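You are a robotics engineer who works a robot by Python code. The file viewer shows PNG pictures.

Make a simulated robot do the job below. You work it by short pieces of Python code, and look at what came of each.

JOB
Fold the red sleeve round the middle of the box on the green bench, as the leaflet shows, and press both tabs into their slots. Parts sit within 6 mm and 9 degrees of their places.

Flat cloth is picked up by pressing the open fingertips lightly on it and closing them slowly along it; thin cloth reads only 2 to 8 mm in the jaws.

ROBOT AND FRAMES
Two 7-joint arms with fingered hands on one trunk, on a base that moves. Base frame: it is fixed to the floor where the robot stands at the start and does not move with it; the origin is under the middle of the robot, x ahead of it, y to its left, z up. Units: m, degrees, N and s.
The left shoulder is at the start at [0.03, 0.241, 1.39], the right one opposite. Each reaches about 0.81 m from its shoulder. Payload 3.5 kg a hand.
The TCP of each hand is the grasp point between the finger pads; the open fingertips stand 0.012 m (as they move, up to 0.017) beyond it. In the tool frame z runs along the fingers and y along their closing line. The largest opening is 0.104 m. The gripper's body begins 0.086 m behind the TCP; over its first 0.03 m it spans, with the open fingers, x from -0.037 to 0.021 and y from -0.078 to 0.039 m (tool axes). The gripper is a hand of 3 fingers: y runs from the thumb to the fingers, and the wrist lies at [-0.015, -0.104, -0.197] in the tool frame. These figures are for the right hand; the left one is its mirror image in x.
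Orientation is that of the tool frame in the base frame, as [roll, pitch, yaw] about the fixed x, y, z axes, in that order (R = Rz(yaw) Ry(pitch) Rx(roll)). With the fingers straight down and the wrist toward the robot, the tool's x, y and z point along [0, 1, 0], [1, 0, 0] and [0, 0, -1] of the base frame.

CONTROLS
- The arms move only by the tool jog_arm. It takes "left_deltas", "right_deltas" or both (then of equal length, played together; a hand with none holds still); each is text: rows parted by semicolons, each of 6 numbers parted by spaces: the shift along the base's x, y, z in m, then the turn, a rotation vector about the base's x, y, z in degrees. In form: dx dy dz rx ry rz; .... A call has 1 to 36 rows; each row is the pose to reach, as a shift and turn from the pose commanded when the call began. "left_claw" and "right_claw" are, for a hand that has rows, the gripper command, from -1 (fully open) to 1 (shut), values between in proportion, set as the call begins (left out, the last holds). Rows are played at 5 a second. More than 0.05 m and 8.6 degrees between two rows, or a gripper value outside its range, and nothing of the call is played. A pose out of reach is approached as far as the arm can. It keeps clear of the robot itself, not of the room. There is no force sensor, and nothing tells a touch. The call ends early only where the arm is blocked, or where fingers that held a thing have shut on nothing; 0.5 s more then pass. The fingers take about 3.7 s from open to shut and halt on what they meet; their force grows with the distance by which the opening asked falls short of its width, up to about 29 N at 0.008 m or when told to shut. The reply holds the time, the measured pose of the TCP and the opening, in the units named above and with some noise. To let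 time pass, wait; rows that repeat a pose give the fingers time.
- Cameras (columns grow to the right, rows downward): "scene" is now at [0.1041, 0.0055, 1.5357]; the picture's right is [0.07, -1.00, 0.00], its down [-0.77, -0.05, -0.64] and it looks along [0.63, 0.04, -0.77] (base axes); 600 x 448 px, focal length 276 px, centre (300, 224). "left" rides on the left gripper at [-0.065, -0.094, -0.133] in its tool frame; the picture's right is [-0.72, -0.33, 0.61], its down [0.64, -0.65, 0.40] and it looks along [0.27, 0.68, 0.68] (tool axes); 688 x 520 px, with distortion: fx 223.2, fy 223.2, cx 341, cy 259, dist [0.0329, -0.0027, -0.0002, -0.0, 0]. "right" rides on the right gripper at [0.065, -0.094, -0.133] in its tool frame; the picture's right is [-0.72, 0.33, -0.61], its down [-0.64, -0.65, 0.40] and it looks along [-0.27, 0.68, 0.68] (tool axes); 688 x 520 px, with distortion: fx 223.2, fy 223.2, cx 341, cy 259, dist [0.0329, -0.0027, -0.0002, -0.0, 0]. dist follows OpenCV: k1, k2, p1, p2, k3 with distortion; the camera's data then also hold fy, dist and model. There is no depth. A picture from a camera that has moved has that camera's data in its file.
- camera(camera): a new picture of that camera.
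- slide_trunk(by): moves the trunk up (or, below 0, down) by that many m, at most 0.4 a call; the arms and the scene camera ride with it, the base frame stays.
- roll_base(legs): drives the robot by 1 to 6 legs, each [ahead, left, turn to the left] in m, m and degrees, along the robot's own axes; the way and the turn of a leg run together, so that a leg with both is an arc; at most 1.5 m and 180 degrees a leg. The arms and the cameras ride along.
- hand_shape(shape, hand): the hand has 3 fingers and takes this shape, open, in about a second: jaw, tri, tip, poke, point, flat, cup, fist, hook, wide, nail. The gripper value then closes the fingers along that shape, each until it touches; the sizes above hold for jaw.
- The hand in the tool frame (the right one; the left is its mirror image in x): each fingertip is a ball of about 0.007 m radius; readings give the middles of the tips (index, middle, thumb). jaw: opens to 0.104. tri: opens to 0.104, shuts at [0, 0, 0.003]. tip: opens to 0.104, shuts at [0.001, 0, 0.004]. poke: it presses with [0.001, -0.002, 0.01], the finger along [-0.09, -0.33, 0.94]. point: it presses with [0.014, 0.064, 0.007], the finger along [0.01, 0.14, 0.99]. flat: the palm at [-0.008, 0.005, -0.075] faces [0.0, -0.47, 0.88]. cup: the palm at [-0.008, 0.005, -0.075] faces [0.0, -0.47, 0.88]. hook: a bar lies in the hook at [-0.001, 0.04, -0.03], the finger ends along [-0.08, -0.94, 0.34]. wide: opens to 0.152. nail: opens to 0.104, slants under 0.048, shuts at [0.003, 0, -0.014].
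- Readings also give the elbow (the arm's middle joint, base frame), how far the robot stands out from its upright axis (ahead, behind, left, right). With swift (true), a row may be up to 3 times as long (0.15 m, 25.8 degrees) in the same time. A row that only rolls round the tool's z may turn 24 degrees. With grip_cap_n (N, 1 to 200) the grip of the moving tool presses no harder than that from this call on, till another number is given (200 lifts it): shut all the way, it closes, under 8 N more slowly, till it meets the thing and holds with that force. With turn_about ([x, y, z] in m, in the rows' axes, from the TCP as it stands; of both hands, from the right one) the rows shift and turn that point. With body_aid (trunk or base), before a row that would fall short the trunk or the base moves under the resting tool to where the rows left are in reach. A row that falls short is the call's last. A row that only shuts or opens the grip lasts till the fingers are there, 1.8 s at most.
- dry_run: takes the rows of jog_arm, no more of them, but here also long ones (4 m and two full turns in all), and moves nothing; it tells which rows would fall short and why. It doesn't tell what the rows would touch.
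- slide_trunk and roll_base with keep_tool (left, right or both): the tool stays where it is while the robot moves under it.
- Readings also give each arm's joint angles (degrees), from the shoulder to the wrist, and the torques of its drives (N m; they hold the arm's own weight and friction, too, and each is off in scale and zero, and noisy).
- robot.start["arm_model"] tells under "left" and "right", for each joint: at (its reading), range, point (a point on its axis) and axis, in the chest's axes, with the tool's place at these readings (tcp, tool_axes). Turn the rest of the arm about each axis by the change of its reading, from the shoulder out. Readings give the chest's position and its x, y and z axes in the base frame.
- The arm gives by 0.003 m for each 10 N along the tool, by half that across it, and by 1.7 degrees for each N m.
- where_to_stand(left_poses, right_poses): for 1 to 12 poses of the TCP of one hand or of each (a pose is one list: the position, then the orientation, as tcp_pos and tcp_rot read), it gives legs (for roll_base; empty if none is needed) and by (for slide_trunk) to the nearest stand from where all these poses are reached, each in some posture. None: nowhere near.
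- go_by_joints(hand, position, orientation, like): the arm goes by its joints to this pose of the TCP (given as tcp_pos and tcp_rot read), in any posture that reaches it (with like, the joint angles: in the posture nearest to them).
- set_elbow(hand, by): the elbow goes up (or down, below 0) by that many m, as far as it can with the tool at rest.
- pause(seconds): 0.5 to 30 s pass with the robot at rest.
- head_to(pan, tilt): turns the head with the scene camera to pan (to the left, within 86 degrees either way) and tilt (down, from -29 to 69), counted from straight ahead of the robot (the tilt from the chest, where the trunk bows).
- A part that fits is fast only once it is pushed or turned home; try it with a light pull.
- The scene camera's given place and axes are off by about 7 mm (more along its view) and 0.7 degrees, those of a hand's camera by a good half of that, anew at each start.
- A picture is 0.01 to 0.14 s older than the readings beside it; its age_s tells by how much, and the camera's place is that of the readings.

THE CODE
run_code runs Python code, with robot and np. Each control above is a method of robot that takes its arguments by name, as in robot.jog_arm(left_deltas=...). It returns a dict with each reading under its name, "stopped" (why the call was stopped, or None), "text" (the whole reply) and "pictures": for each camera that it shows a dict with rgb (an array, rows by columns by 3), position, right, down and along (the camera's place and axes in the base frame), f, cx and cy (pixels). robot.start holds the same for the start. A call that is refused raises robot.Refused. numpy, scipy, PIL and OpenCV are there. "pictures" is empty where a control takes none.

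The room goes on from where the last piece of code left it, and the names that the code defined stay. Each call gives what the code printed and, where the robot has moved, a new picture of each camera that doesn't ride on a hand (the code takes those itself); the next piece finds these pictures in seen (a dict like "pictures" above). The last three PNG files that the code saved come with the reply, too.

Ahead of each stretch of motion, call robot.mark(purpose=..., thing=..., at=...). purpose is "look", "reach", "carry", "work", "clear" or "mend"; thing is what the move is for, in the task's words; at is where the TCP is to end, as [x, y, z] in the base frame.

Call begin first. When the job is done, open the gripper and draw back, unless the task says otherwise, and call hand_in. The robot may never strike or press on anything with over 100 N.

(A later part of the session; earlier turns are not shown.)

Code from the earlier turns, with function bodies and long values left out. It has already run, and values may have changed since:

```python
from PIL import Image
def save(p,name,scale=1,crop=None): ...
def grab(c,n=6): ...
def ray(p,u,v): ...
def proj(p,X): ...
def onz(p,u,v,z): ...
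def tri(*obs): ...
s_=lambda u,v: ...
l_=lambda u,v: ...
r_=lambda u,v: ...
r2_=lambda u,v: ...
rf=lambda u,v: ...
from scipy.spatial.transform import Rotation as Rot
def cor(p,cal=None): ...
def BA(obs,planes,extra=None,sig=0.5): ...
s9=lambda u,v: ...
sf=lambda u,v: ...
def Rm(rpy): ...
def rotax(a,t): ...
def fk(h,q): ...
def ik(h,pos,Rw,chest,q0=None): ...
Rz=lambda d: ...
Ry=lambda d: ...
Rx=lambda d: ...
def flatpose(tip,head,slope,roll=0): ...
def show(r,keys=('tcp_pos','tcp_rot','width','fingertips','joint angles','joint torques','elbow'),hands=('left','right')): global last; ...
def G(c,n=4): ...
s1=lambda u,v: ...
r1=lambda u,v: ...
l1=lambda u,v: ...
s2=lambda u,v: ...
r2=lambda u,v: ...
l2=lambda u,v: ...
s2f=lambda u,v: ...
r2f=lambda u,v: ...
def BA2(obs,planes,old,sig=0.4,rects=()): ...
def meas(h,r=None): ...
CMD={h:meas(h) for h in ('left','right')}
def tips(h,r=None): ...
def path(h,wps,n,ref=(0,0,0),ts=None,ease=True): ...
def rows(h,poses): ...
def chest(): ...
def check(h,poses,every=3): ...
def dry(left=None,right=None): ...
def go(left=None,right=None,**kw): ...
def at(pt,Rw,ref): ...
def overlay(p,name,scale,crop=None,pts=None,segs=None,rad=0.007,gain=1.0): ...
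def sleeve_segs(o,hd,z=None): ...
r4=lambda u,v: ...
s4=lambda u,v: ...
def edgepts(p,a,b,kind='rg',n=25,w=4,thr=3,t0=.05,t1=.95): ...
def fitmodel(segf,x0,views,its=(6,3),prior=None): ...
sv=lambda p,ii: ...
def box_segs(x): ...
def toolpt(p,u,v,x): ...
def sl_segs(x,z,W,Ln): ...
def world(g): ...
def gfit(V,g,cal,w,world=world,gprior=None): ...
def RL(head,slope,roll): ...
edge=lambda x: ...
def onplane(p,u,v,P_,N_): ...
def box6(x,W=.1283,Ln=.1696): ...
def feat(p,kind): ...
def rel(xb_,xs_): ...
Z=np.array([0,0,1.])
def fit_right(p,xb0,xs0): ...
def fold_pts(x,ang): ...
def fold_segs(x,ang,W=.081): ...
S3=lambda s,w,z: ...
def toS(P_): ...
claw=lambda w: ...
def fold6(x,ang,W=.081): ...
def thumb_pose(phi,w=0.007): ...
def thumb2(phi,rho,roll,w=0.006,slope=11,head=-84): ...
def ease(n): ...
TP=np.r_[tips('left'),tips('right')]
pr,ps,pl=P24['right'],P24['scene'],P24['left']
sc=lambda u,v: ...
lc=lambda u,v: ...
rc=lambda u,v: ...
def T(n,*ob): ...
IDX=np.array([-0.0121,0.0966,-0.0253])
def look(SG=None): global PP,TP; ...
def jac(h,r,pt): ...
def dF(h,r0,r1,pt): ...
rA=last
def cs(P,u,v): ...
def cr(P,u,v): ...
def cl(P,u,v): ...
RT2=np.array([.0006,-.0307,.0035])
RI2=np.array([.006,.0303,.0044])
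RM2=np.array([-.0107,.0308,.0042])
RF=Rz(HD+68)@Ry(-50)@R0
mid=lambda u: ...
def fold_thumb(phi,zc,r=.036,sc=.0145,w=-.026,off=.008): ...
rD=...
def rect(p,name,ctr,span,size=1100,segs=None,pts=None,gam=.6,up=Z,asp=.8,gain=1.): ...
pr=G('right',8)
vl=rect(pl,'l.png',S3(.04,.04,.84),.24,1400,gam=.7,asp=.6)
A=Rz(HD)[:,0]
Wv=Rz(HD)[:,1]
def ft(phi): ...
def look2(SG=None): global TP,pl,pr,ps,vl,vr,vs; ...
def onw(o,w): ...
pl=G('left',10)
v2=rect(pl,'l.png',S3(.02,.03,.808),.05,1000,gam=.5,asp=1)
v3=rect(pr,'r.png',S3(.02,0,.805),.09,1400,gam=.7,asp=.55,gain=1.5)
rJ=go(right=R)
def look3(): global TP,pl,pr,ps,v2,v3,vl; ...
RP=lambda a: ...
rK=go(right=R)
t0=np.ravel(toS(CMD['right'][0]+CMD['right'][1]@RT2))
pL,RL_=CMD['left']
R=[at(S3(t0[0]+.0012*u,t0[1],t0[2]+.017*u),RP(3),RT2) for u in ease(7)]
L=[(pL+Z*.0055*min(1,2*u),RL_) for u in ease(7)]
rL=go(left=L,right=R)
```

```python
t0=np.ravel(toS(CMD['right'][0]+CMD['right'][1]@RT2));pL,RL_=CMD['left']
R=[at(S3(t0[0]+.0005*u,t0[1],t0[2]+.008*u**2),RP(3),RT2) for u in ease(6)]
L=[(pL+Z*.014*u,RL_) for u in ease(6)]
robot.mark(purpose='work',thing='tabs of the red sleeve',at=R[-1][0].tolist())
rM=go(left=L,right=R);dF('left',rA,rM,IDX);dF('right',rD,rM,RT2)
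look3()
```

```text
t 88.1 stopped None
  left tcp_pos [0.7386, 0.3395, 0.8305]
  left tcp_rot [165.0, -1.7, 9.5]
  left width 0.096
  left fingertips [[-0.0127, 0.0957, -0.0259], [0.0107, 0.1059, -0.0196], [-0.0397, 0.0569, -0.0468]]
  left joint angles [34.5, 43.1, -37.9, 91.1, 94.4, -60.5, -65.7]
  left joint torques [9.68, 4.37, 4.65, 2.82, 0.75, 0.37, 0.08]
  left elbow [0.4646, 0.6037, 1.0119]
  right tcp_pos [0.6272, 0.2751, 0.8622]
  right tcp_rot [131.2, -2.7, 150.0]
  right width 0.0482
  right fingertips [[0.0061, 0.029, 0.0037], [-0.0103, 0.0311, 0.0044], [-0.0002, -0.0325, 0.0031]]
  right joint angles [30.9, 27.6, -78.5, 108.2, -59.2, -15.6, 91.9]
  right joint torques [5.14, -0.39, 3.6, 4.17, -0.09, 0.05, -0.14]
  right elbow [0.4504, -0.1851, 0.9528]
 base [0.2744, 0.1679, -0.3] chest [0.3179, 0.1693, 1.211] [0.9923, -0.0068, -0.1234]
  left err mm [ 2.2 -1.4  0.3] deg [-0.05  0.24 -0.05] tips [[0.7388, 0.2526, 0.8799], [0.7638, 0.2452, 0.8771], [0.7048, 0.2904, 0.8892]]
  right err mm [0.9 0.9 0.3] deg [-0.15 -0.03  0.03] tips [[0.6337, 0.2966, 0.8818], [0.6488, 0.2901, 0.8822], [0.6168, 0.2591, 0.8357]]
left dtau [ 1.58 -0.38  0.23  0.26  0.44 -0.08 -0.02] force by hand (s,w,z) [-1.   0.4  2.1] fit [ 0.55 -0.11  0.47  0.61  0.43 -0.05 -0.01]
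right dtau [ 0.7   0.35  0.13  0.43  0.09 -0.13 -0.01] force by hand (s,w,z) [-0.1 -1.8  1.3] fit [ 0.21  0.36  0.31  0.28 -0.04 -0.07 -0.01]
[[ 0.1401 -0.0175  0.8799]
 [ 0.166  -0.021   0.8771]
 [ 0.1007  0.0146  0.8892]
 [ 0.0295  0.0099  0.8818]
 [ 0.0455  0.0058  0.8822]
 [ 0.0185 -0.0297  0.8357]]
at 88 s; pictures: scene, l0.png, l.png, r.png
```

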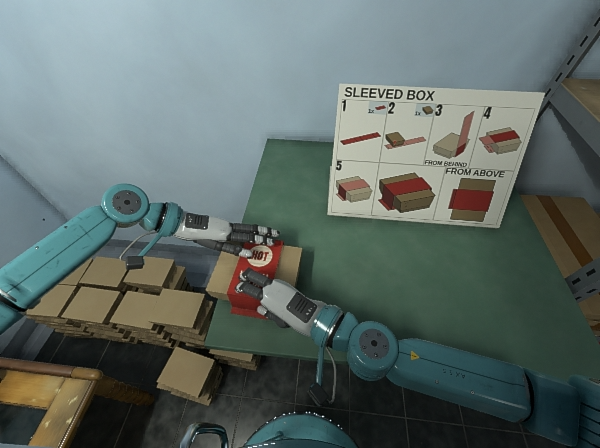

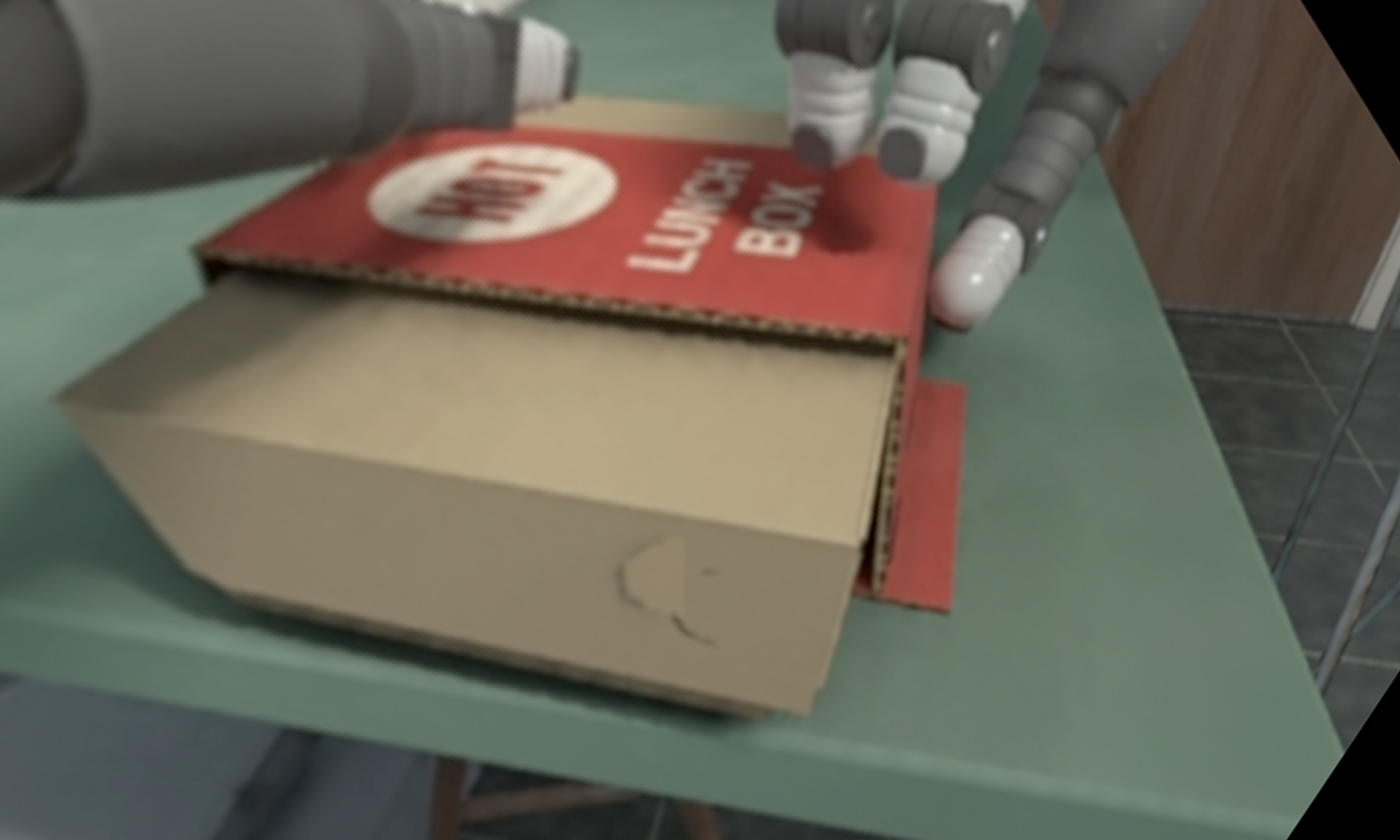

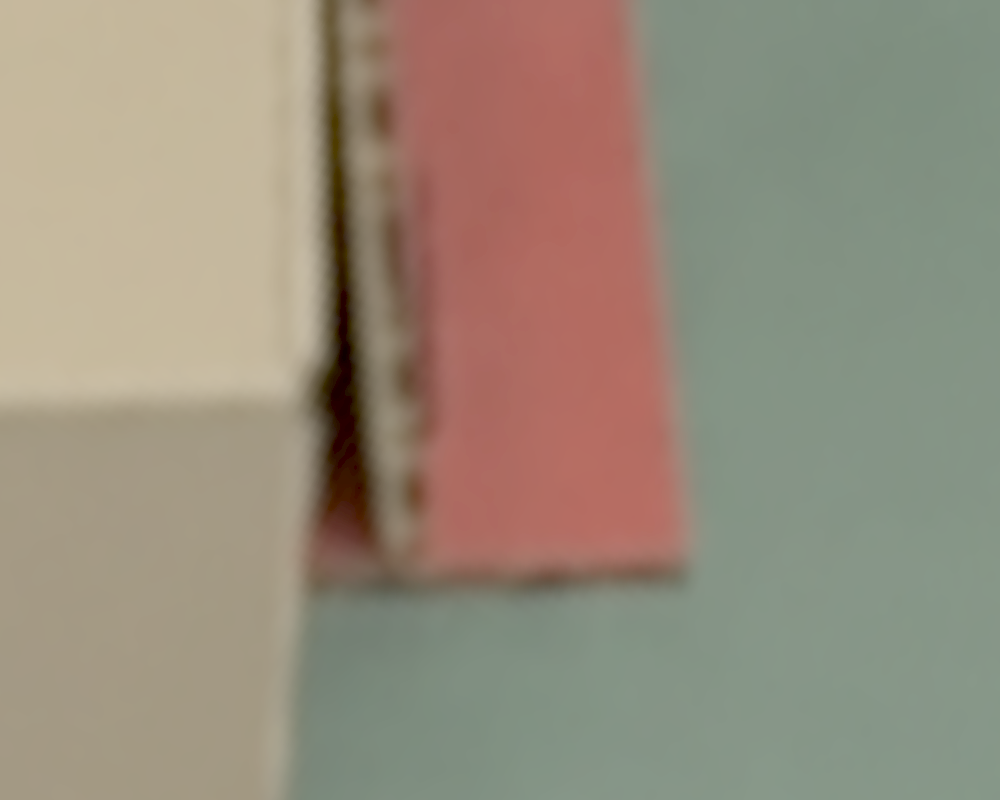

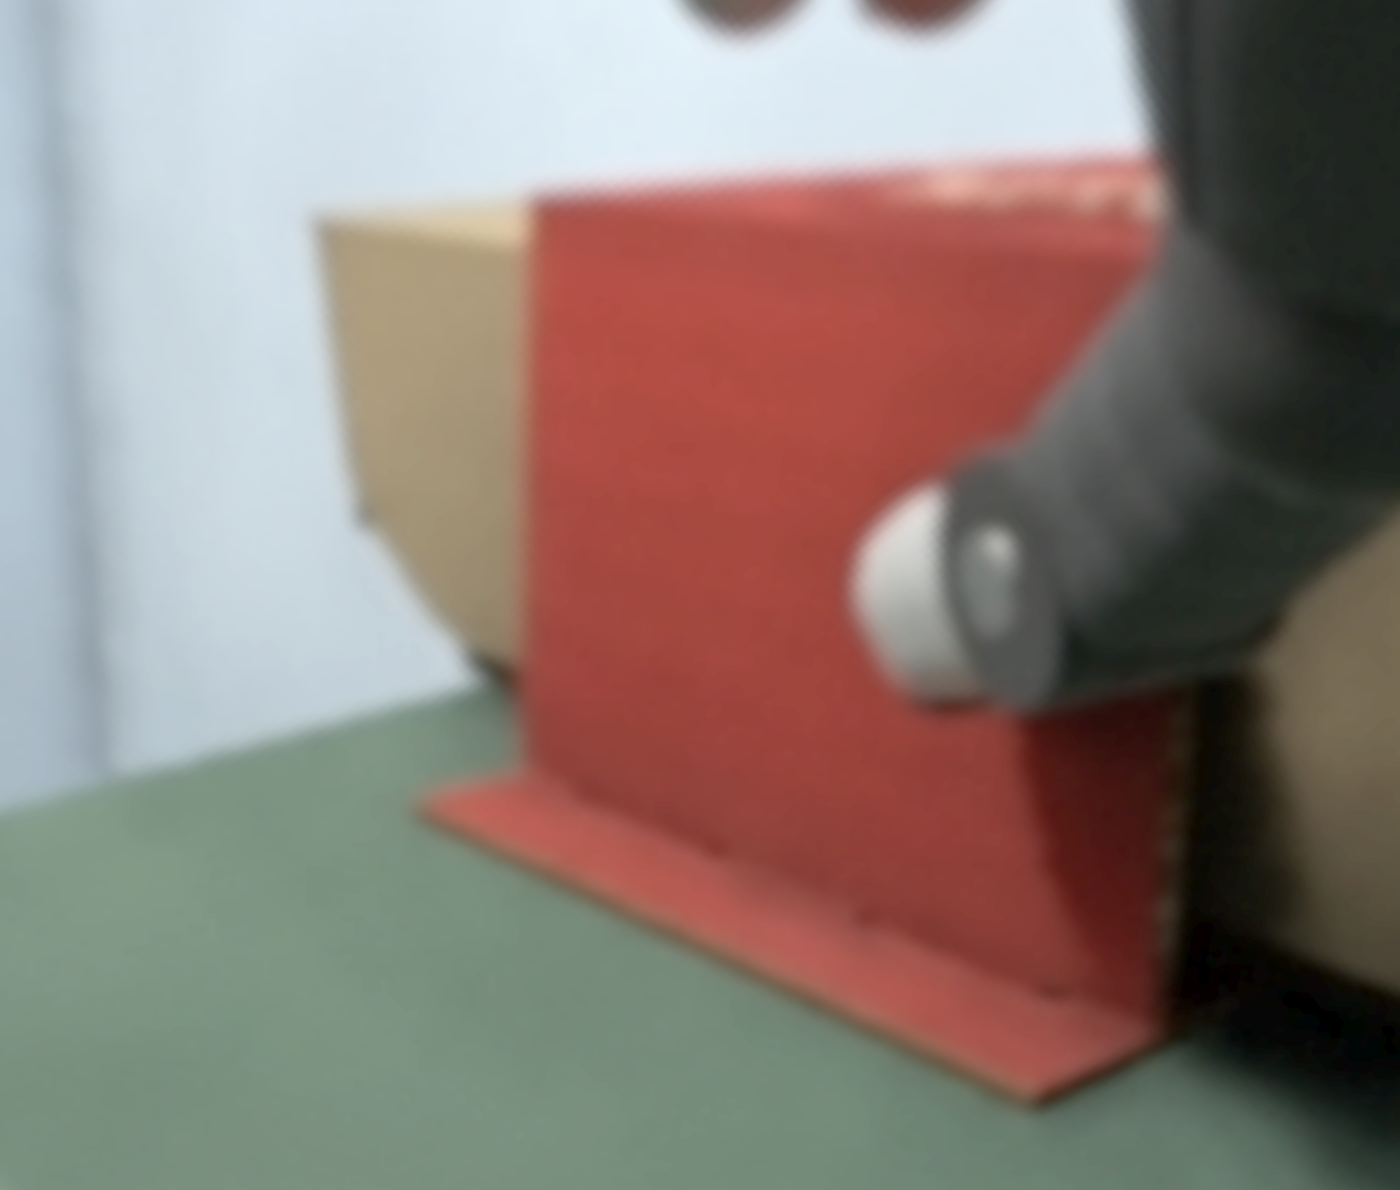

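```python
pR,RR_=CMD['right'];pL,RL_=CMD['left']
R=path('right',[(pR-A*.018-Wv*.008+Z*.016,RR_),(pR+np.array([-.022,-.14,.12]),Rz(-15)@RR_)],13,ts=[0,.25,1])
L=path('left',[(pL+np.array([-.06,.05,.11]),RL_)],13)
if dry(L,R).startswith('every'):
    robot.mark(purpose='clear',thing='sleeved box',at=R[-1][0].tolist())
    rN=go(left=L,right=R,right_claw=-1,left_claw=-1)
    pr=G('right',8);pl=G('left',8);ps=G('scene',6)
    vr=rect(pr,'r.png',S3(.07,0,.83),.26,1300,gam=.7,asp=.75)
    vl=rect(pl,'l.png',S3(.07,0,.83),.26,1300,gam=.7,asp=.8)
    vs=rect(ps,'s.png',S3(.08,0,.84),.26,1200,gam=.8,up=A)
```

```text
right hand would fall short: row 13 (row 13: joint 4 at its end (1 is at the shoulder); short by 0.018 m and 2.0 degrees; the last pose is in reach with the trunk moved by 0.05 m; with body_aid the robot looks for a place from which the rows are in reach)
left fingertips at the last pose, as now bent (base frame): [[0.679, 0.302, 0.989], [0.703, 0.295, 0.987], [0.644, 0.34, 0.999]]
right fingertips at the last pose, as now bent (base frame): [[0.617, 0.155, 1.003], [0.63, 0.143, 1.003], [0.59, 0.123, 0.956]]
at 88 s; pictures: scene
```

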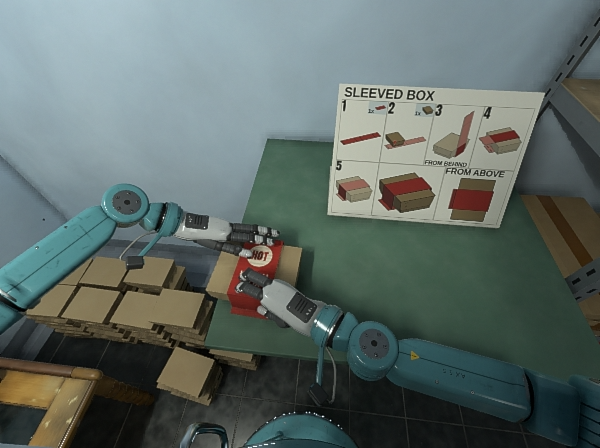

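```python
R=path('right',[(pR-A*.018-Wv*.008+Z*.016,RR_),(pR+np.array([-.008,-.135,.095]),Rz(-5)@RR_)],13,ts=[0,.25,1])
for k,(p,Rw) in enumerate(R):
    th=RT2-np.array([0,min(.052,.0205*(.2*(k+1)+.3)),0]);print(np.ravel(toS(p+Rw@th)).round(3),end=' ')
if dry(L,R).startswith('every'):
    robot.mark(purpose='clear',thing='sleeved box',at=R[-1][0].tolist())
    rN=go(left=L,right=R,right_claw=-1,left_claw=-1)
    pr=G('right',8);pl=G('left',8);ps=G('scene',6)
    vr=rect(pr,'r.png',S3(.07,0,.83),.26,1300,gam=.7,asp=.75)
    vl=rect(pl,'l.png',S3(.07,0,.83),.26,1300,gam=.7,asp=.8)
    vs=rect(ps,'s.png',S3(.08,0,.84),.26,1200,gam=.8,up=A)
```

```text
[ 0.01  -0.036  0.831] [ 0.003 -0.04   0.832] [-0.004 -0.046  0.834] [-0.006 -0.051  0.837] [-0.007 -0.059  0.841] [-0.006 -0.07   0.846] [-0.006 -0.085  0.852] [-0.004 -0.103  0.859] [-0.001 -0.123  0.866] [ 0.002 -0.144  0.872] [ 0.005 -0.164  0.879] [ 0.009 -0.18   0.886] [ 0.012 -0.193  0.892] every row is in reach
left fingertips at the last pose, as now bent (base frame): [[0.679, 0.302, 0.989], [0.703, 0.295, 0.987], [0.644, 0.34, 0.999]]
right fingertips at the last pose, as now bent (base frame): [[0.627, 0.162, 0.978], [0.642, 0.153, 0.978], [0.607, 0.126, 0.931]]
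t 91.3 stopped None
  left tcp_pos [0.6779, 0.3905, 0.9419]
  left tcp_rot [165.0, -1.7, 9.5]
  left width 0.096
  left fingertips [[-0.0127, 0.0957, -0.0259], [0.0107, 0.1059, -0.0196], [-0.0397, 0.0569, -0.0468]]
  left joint angles [27.8, 63.4, -25.9, 114.1, 105.7, -61.9, -55.4]
  left joint torques [7.67, 6.41, 5.07, 1.69, 0.67, 0.39, 0.05]
  left elbow [0.4164, 0.672, 1.0809]
  right tcp_pos [0.6171, 0.1409, 0.9568]
  right tcp_rot [131.2, -2.9, 145.5]
  right width 0.152
  right fingertips [[0.0062, 0.0823, -0.015], [-0.0104, 0.0836, -0.0127], [0.0004, -0.0839, -0.0151]]
  right joint angles [35.8, 57.9, -76.6, 137.1, -49.4, -21.2, 93.6]
  right joint torques [4.67, 4.26, 3.97, 4.0, -0.15, -0.11, -0.15]
  right elbow [0.4275, -0.3114, 1.0499]
 base [0.2744, 0.1679, -0.3] chest [0.3167, 0.1693, 1.2105] [0.9923, -0.0068, -0.1236]
  left err mm [ 1.5 -0.4  1.7] deg [-0.05  0.24 -0.05] tips [[0.6781, 0.3036, 0.9913], [0.7031, 0.2962, 0.9885], [0.6441, 0.3414, 1.0006]]
  right err mm [-1.2  1.7 -0.1] deg [-0.03  0.15  0.53] tips [[0.6393, 0.1777, 1.0288], [0.6544, 0.1705, 1.0274], [0.5768, 0.0877, 0.9037]]
at 91 s; pictures: scene, r.png, l.png, s.png
```

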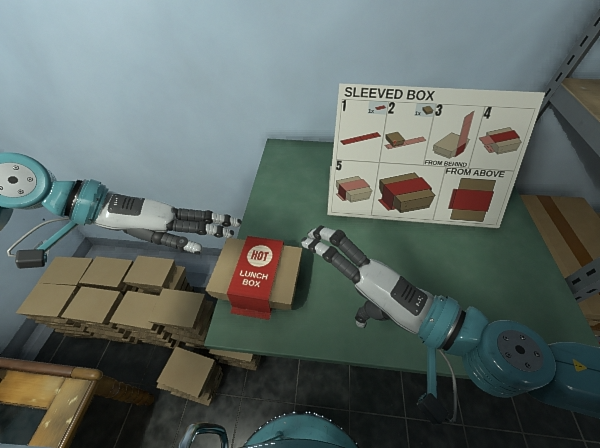

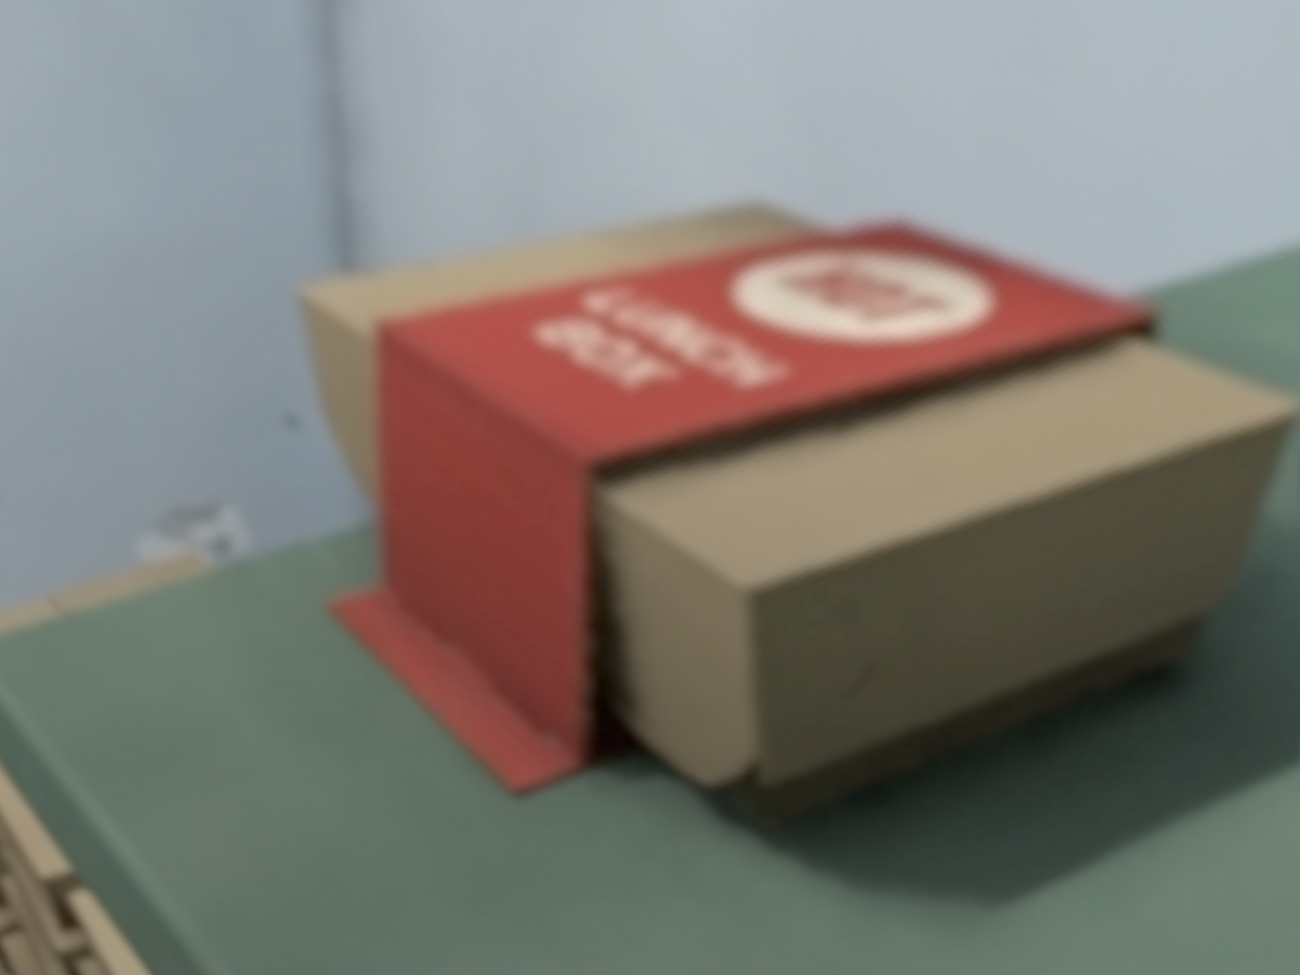

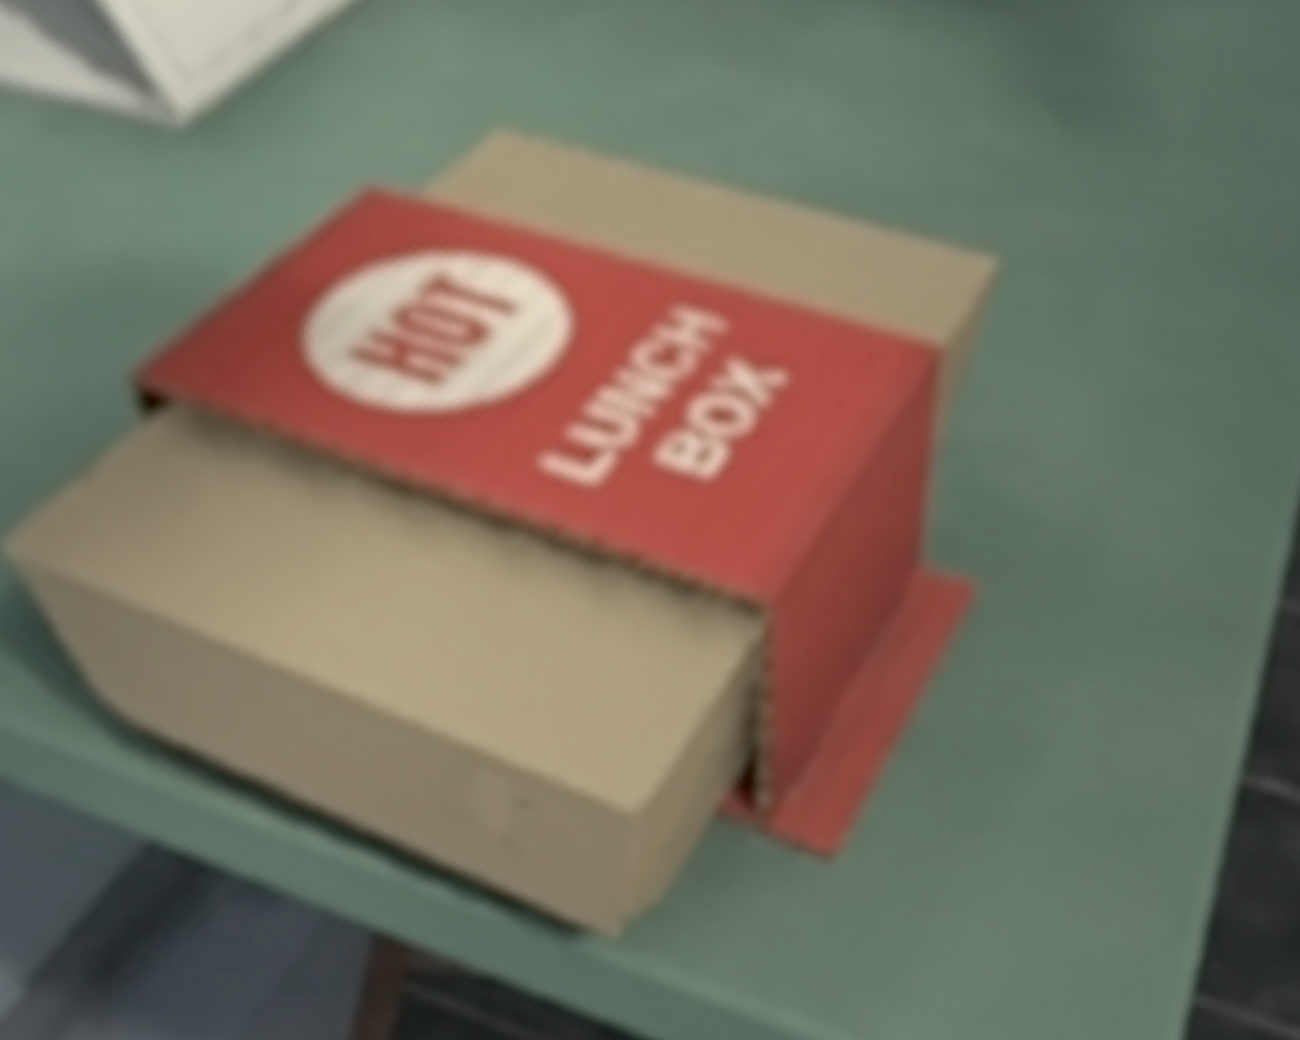

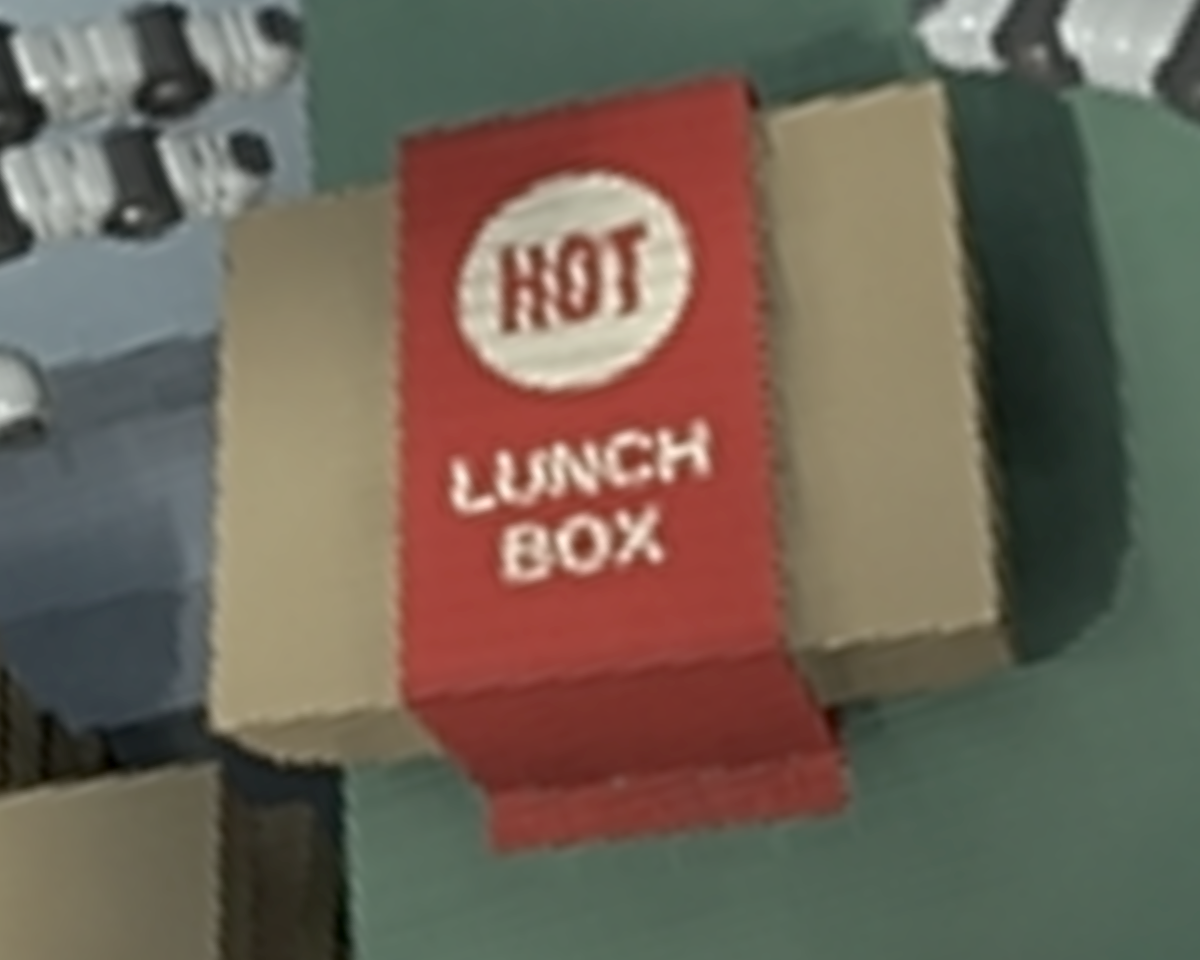

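```python
K={}
for n,a,b,c in [('lipL',(326,604),(836,856),(495,853)),('lipR',(518,793),(978,583),(850,808)),('footL',(383,590),(768,825),(488,796)),('footR',(584,766),(921,565),(838,748)),
 ('c3L',(378,324),(769,603),(403,699)),('c3R',(589,463),(943,347),(783,645)),('c2L',(900,217),(130,379),(401,141)),('c2R',(1160,310),(371,186),(745,70)),
 ('bFL',(296,288),(632,812),(209,729)),('bFR',(750,594),(1001,260),(998,619)),('bRL',(762,200),(2,546),(225,214)),('bRR',(1302,404),(498,127),(941,80))]:
    K[n]=T(n,vr(*a),vl(*b),vs(*c))
sc_=np.mean([K[k] for k in('c3L','c3R','c2L','c2R')],0);bc_=np.mean([K[k] for k in('bFL','bFR','bRL','bRR')],0);lp=(K['lipL']+K['lipR'])/2
print('box - sleeve top centre (s,w) mm',((bc_-sc_)@A*1000).round(1),((bc_-sc_)@Wv*1000).round(1),'box from lip',((bc_-lp)@A).round(4))
d=(K['c3L']+K['c3R']-K['footL']-K['footR'])/2;print('front lean deg',np.degrees(np.arctan2(d@A,d[2])).round(1))
ya=lambda v:np.degrees(np.arctan2(v[1],v[0]));print('yaw',ya(K['c2L']+K['c2R']-K['c3L']-K['c3R']).round(1),ya(K['bRL']+K['bRR']-K['bFL']-K['bFR']).round(1))
robot.pause(seconds=4)
pl2=G('left',8);pr2=G('right',8)
rect(pl,'a.png',S3(.025,0,.825),.13,700,gam=.7,asp=1);q=dict(pl);q['rgb']=pl2['rgb'];rect(q,'b.png',S3(.025,0,.825),.13,700,gam=.7,asp=1)
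rect(pr,'c.png',S3(.025,0,.825),.13,700,gam=.7,asp=1);q=dict(pr);q['rgb']=pr2['rgb'];rect(q,'d.png',S3(.025,0,.825),.13,700,gam=.7,asp=1)
ld=lambda n:np.array(Image.open(n));im=np.vstack([np.hstack([ld('a.png'),ld('b.png')]),np.hstack([ld('c.png'),ld('d.png')])])
import os
for n in 'abcd':os.remove(n+'.png')
Image.fromarray(im).save('cmp.png')
```

```text
lipL [0.0112 0.0355 0.8023] [0.0021 0.0012 0.001 ]
lipR [ 0.0144 -0.0448  0.8024] [0.0018 0.001  0.0008]
footL [0.0245 0.0364 0.8024] [0.0016 0.0005 0.0011]
footR [ 0.0277 -0.0434  0.8027] [0.002  0.0014 0.0007]
c3L [0.0274 0.0363 0.8603] [0.0019 0.0009 0.0011]
c3R [ 0.03   -0.0438  0.8604] [0.0017 0.0013 0.0004]
c2L [0.1622 0.0412 0.8599] [0.0027 0.0017 0.0011]
c2R [ 0.1652 -0.039   0.8603] [0.0017 0.0017 0.0001]
bFL [0.0271 0.0812 0.8555] [0.0017 0.0005 0.0013]
bFR [ 0.0328 -0.0861  0.8554] [0.0014 0.001  0.0006]
bRL [0.1526 0.0849 0.8555] [0.0028 0.0017 0.0013]
bRR [ 0.1583 -0.081   0.8562] [0.0012 0.0008 0.0006]
box - sleeve top centre (s,w) mm -3.5 1.1 box from lip 0.0799
front lean deg 2.6
yaw -6.8 -6.8
at 95 s; pictures: scene, cmp.png
```

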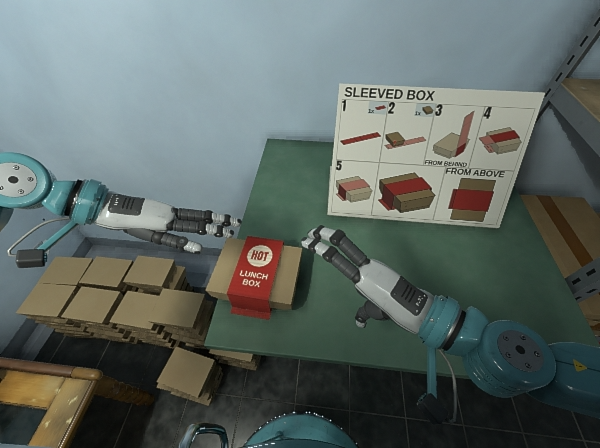

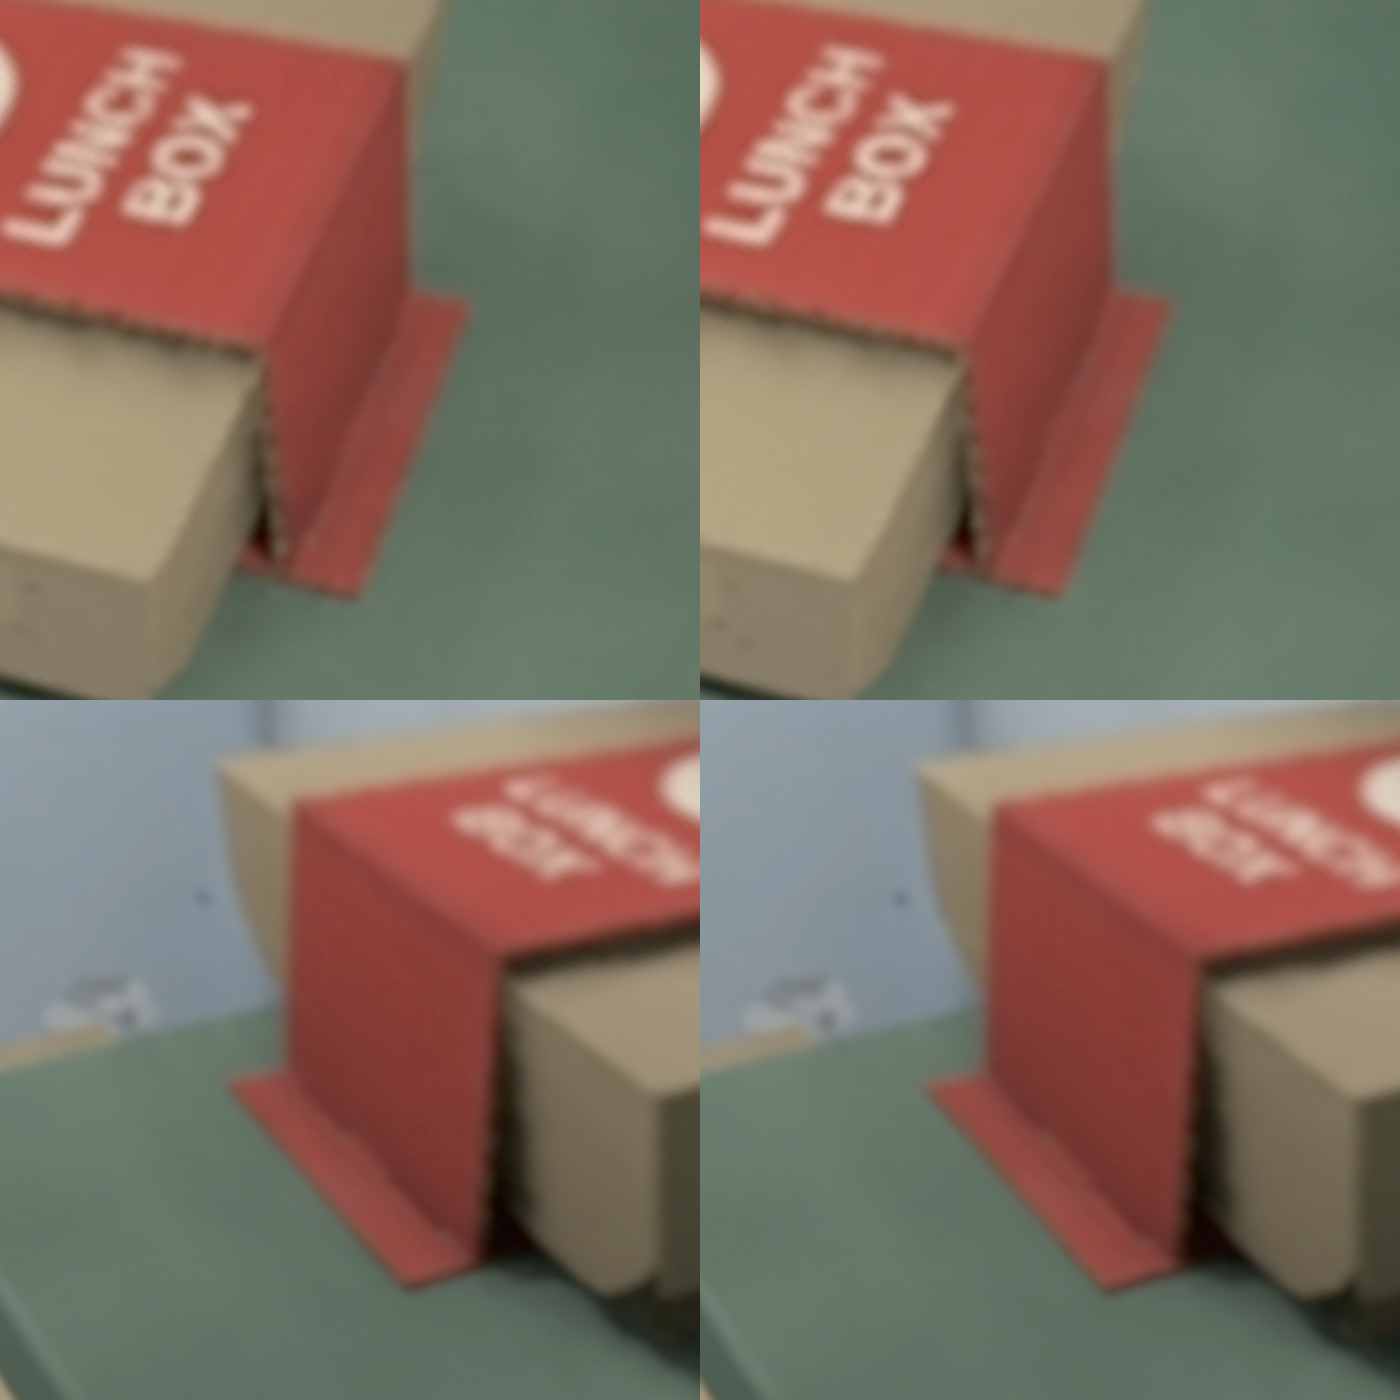

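Request:
hand_in()

```text
Handed in.
```

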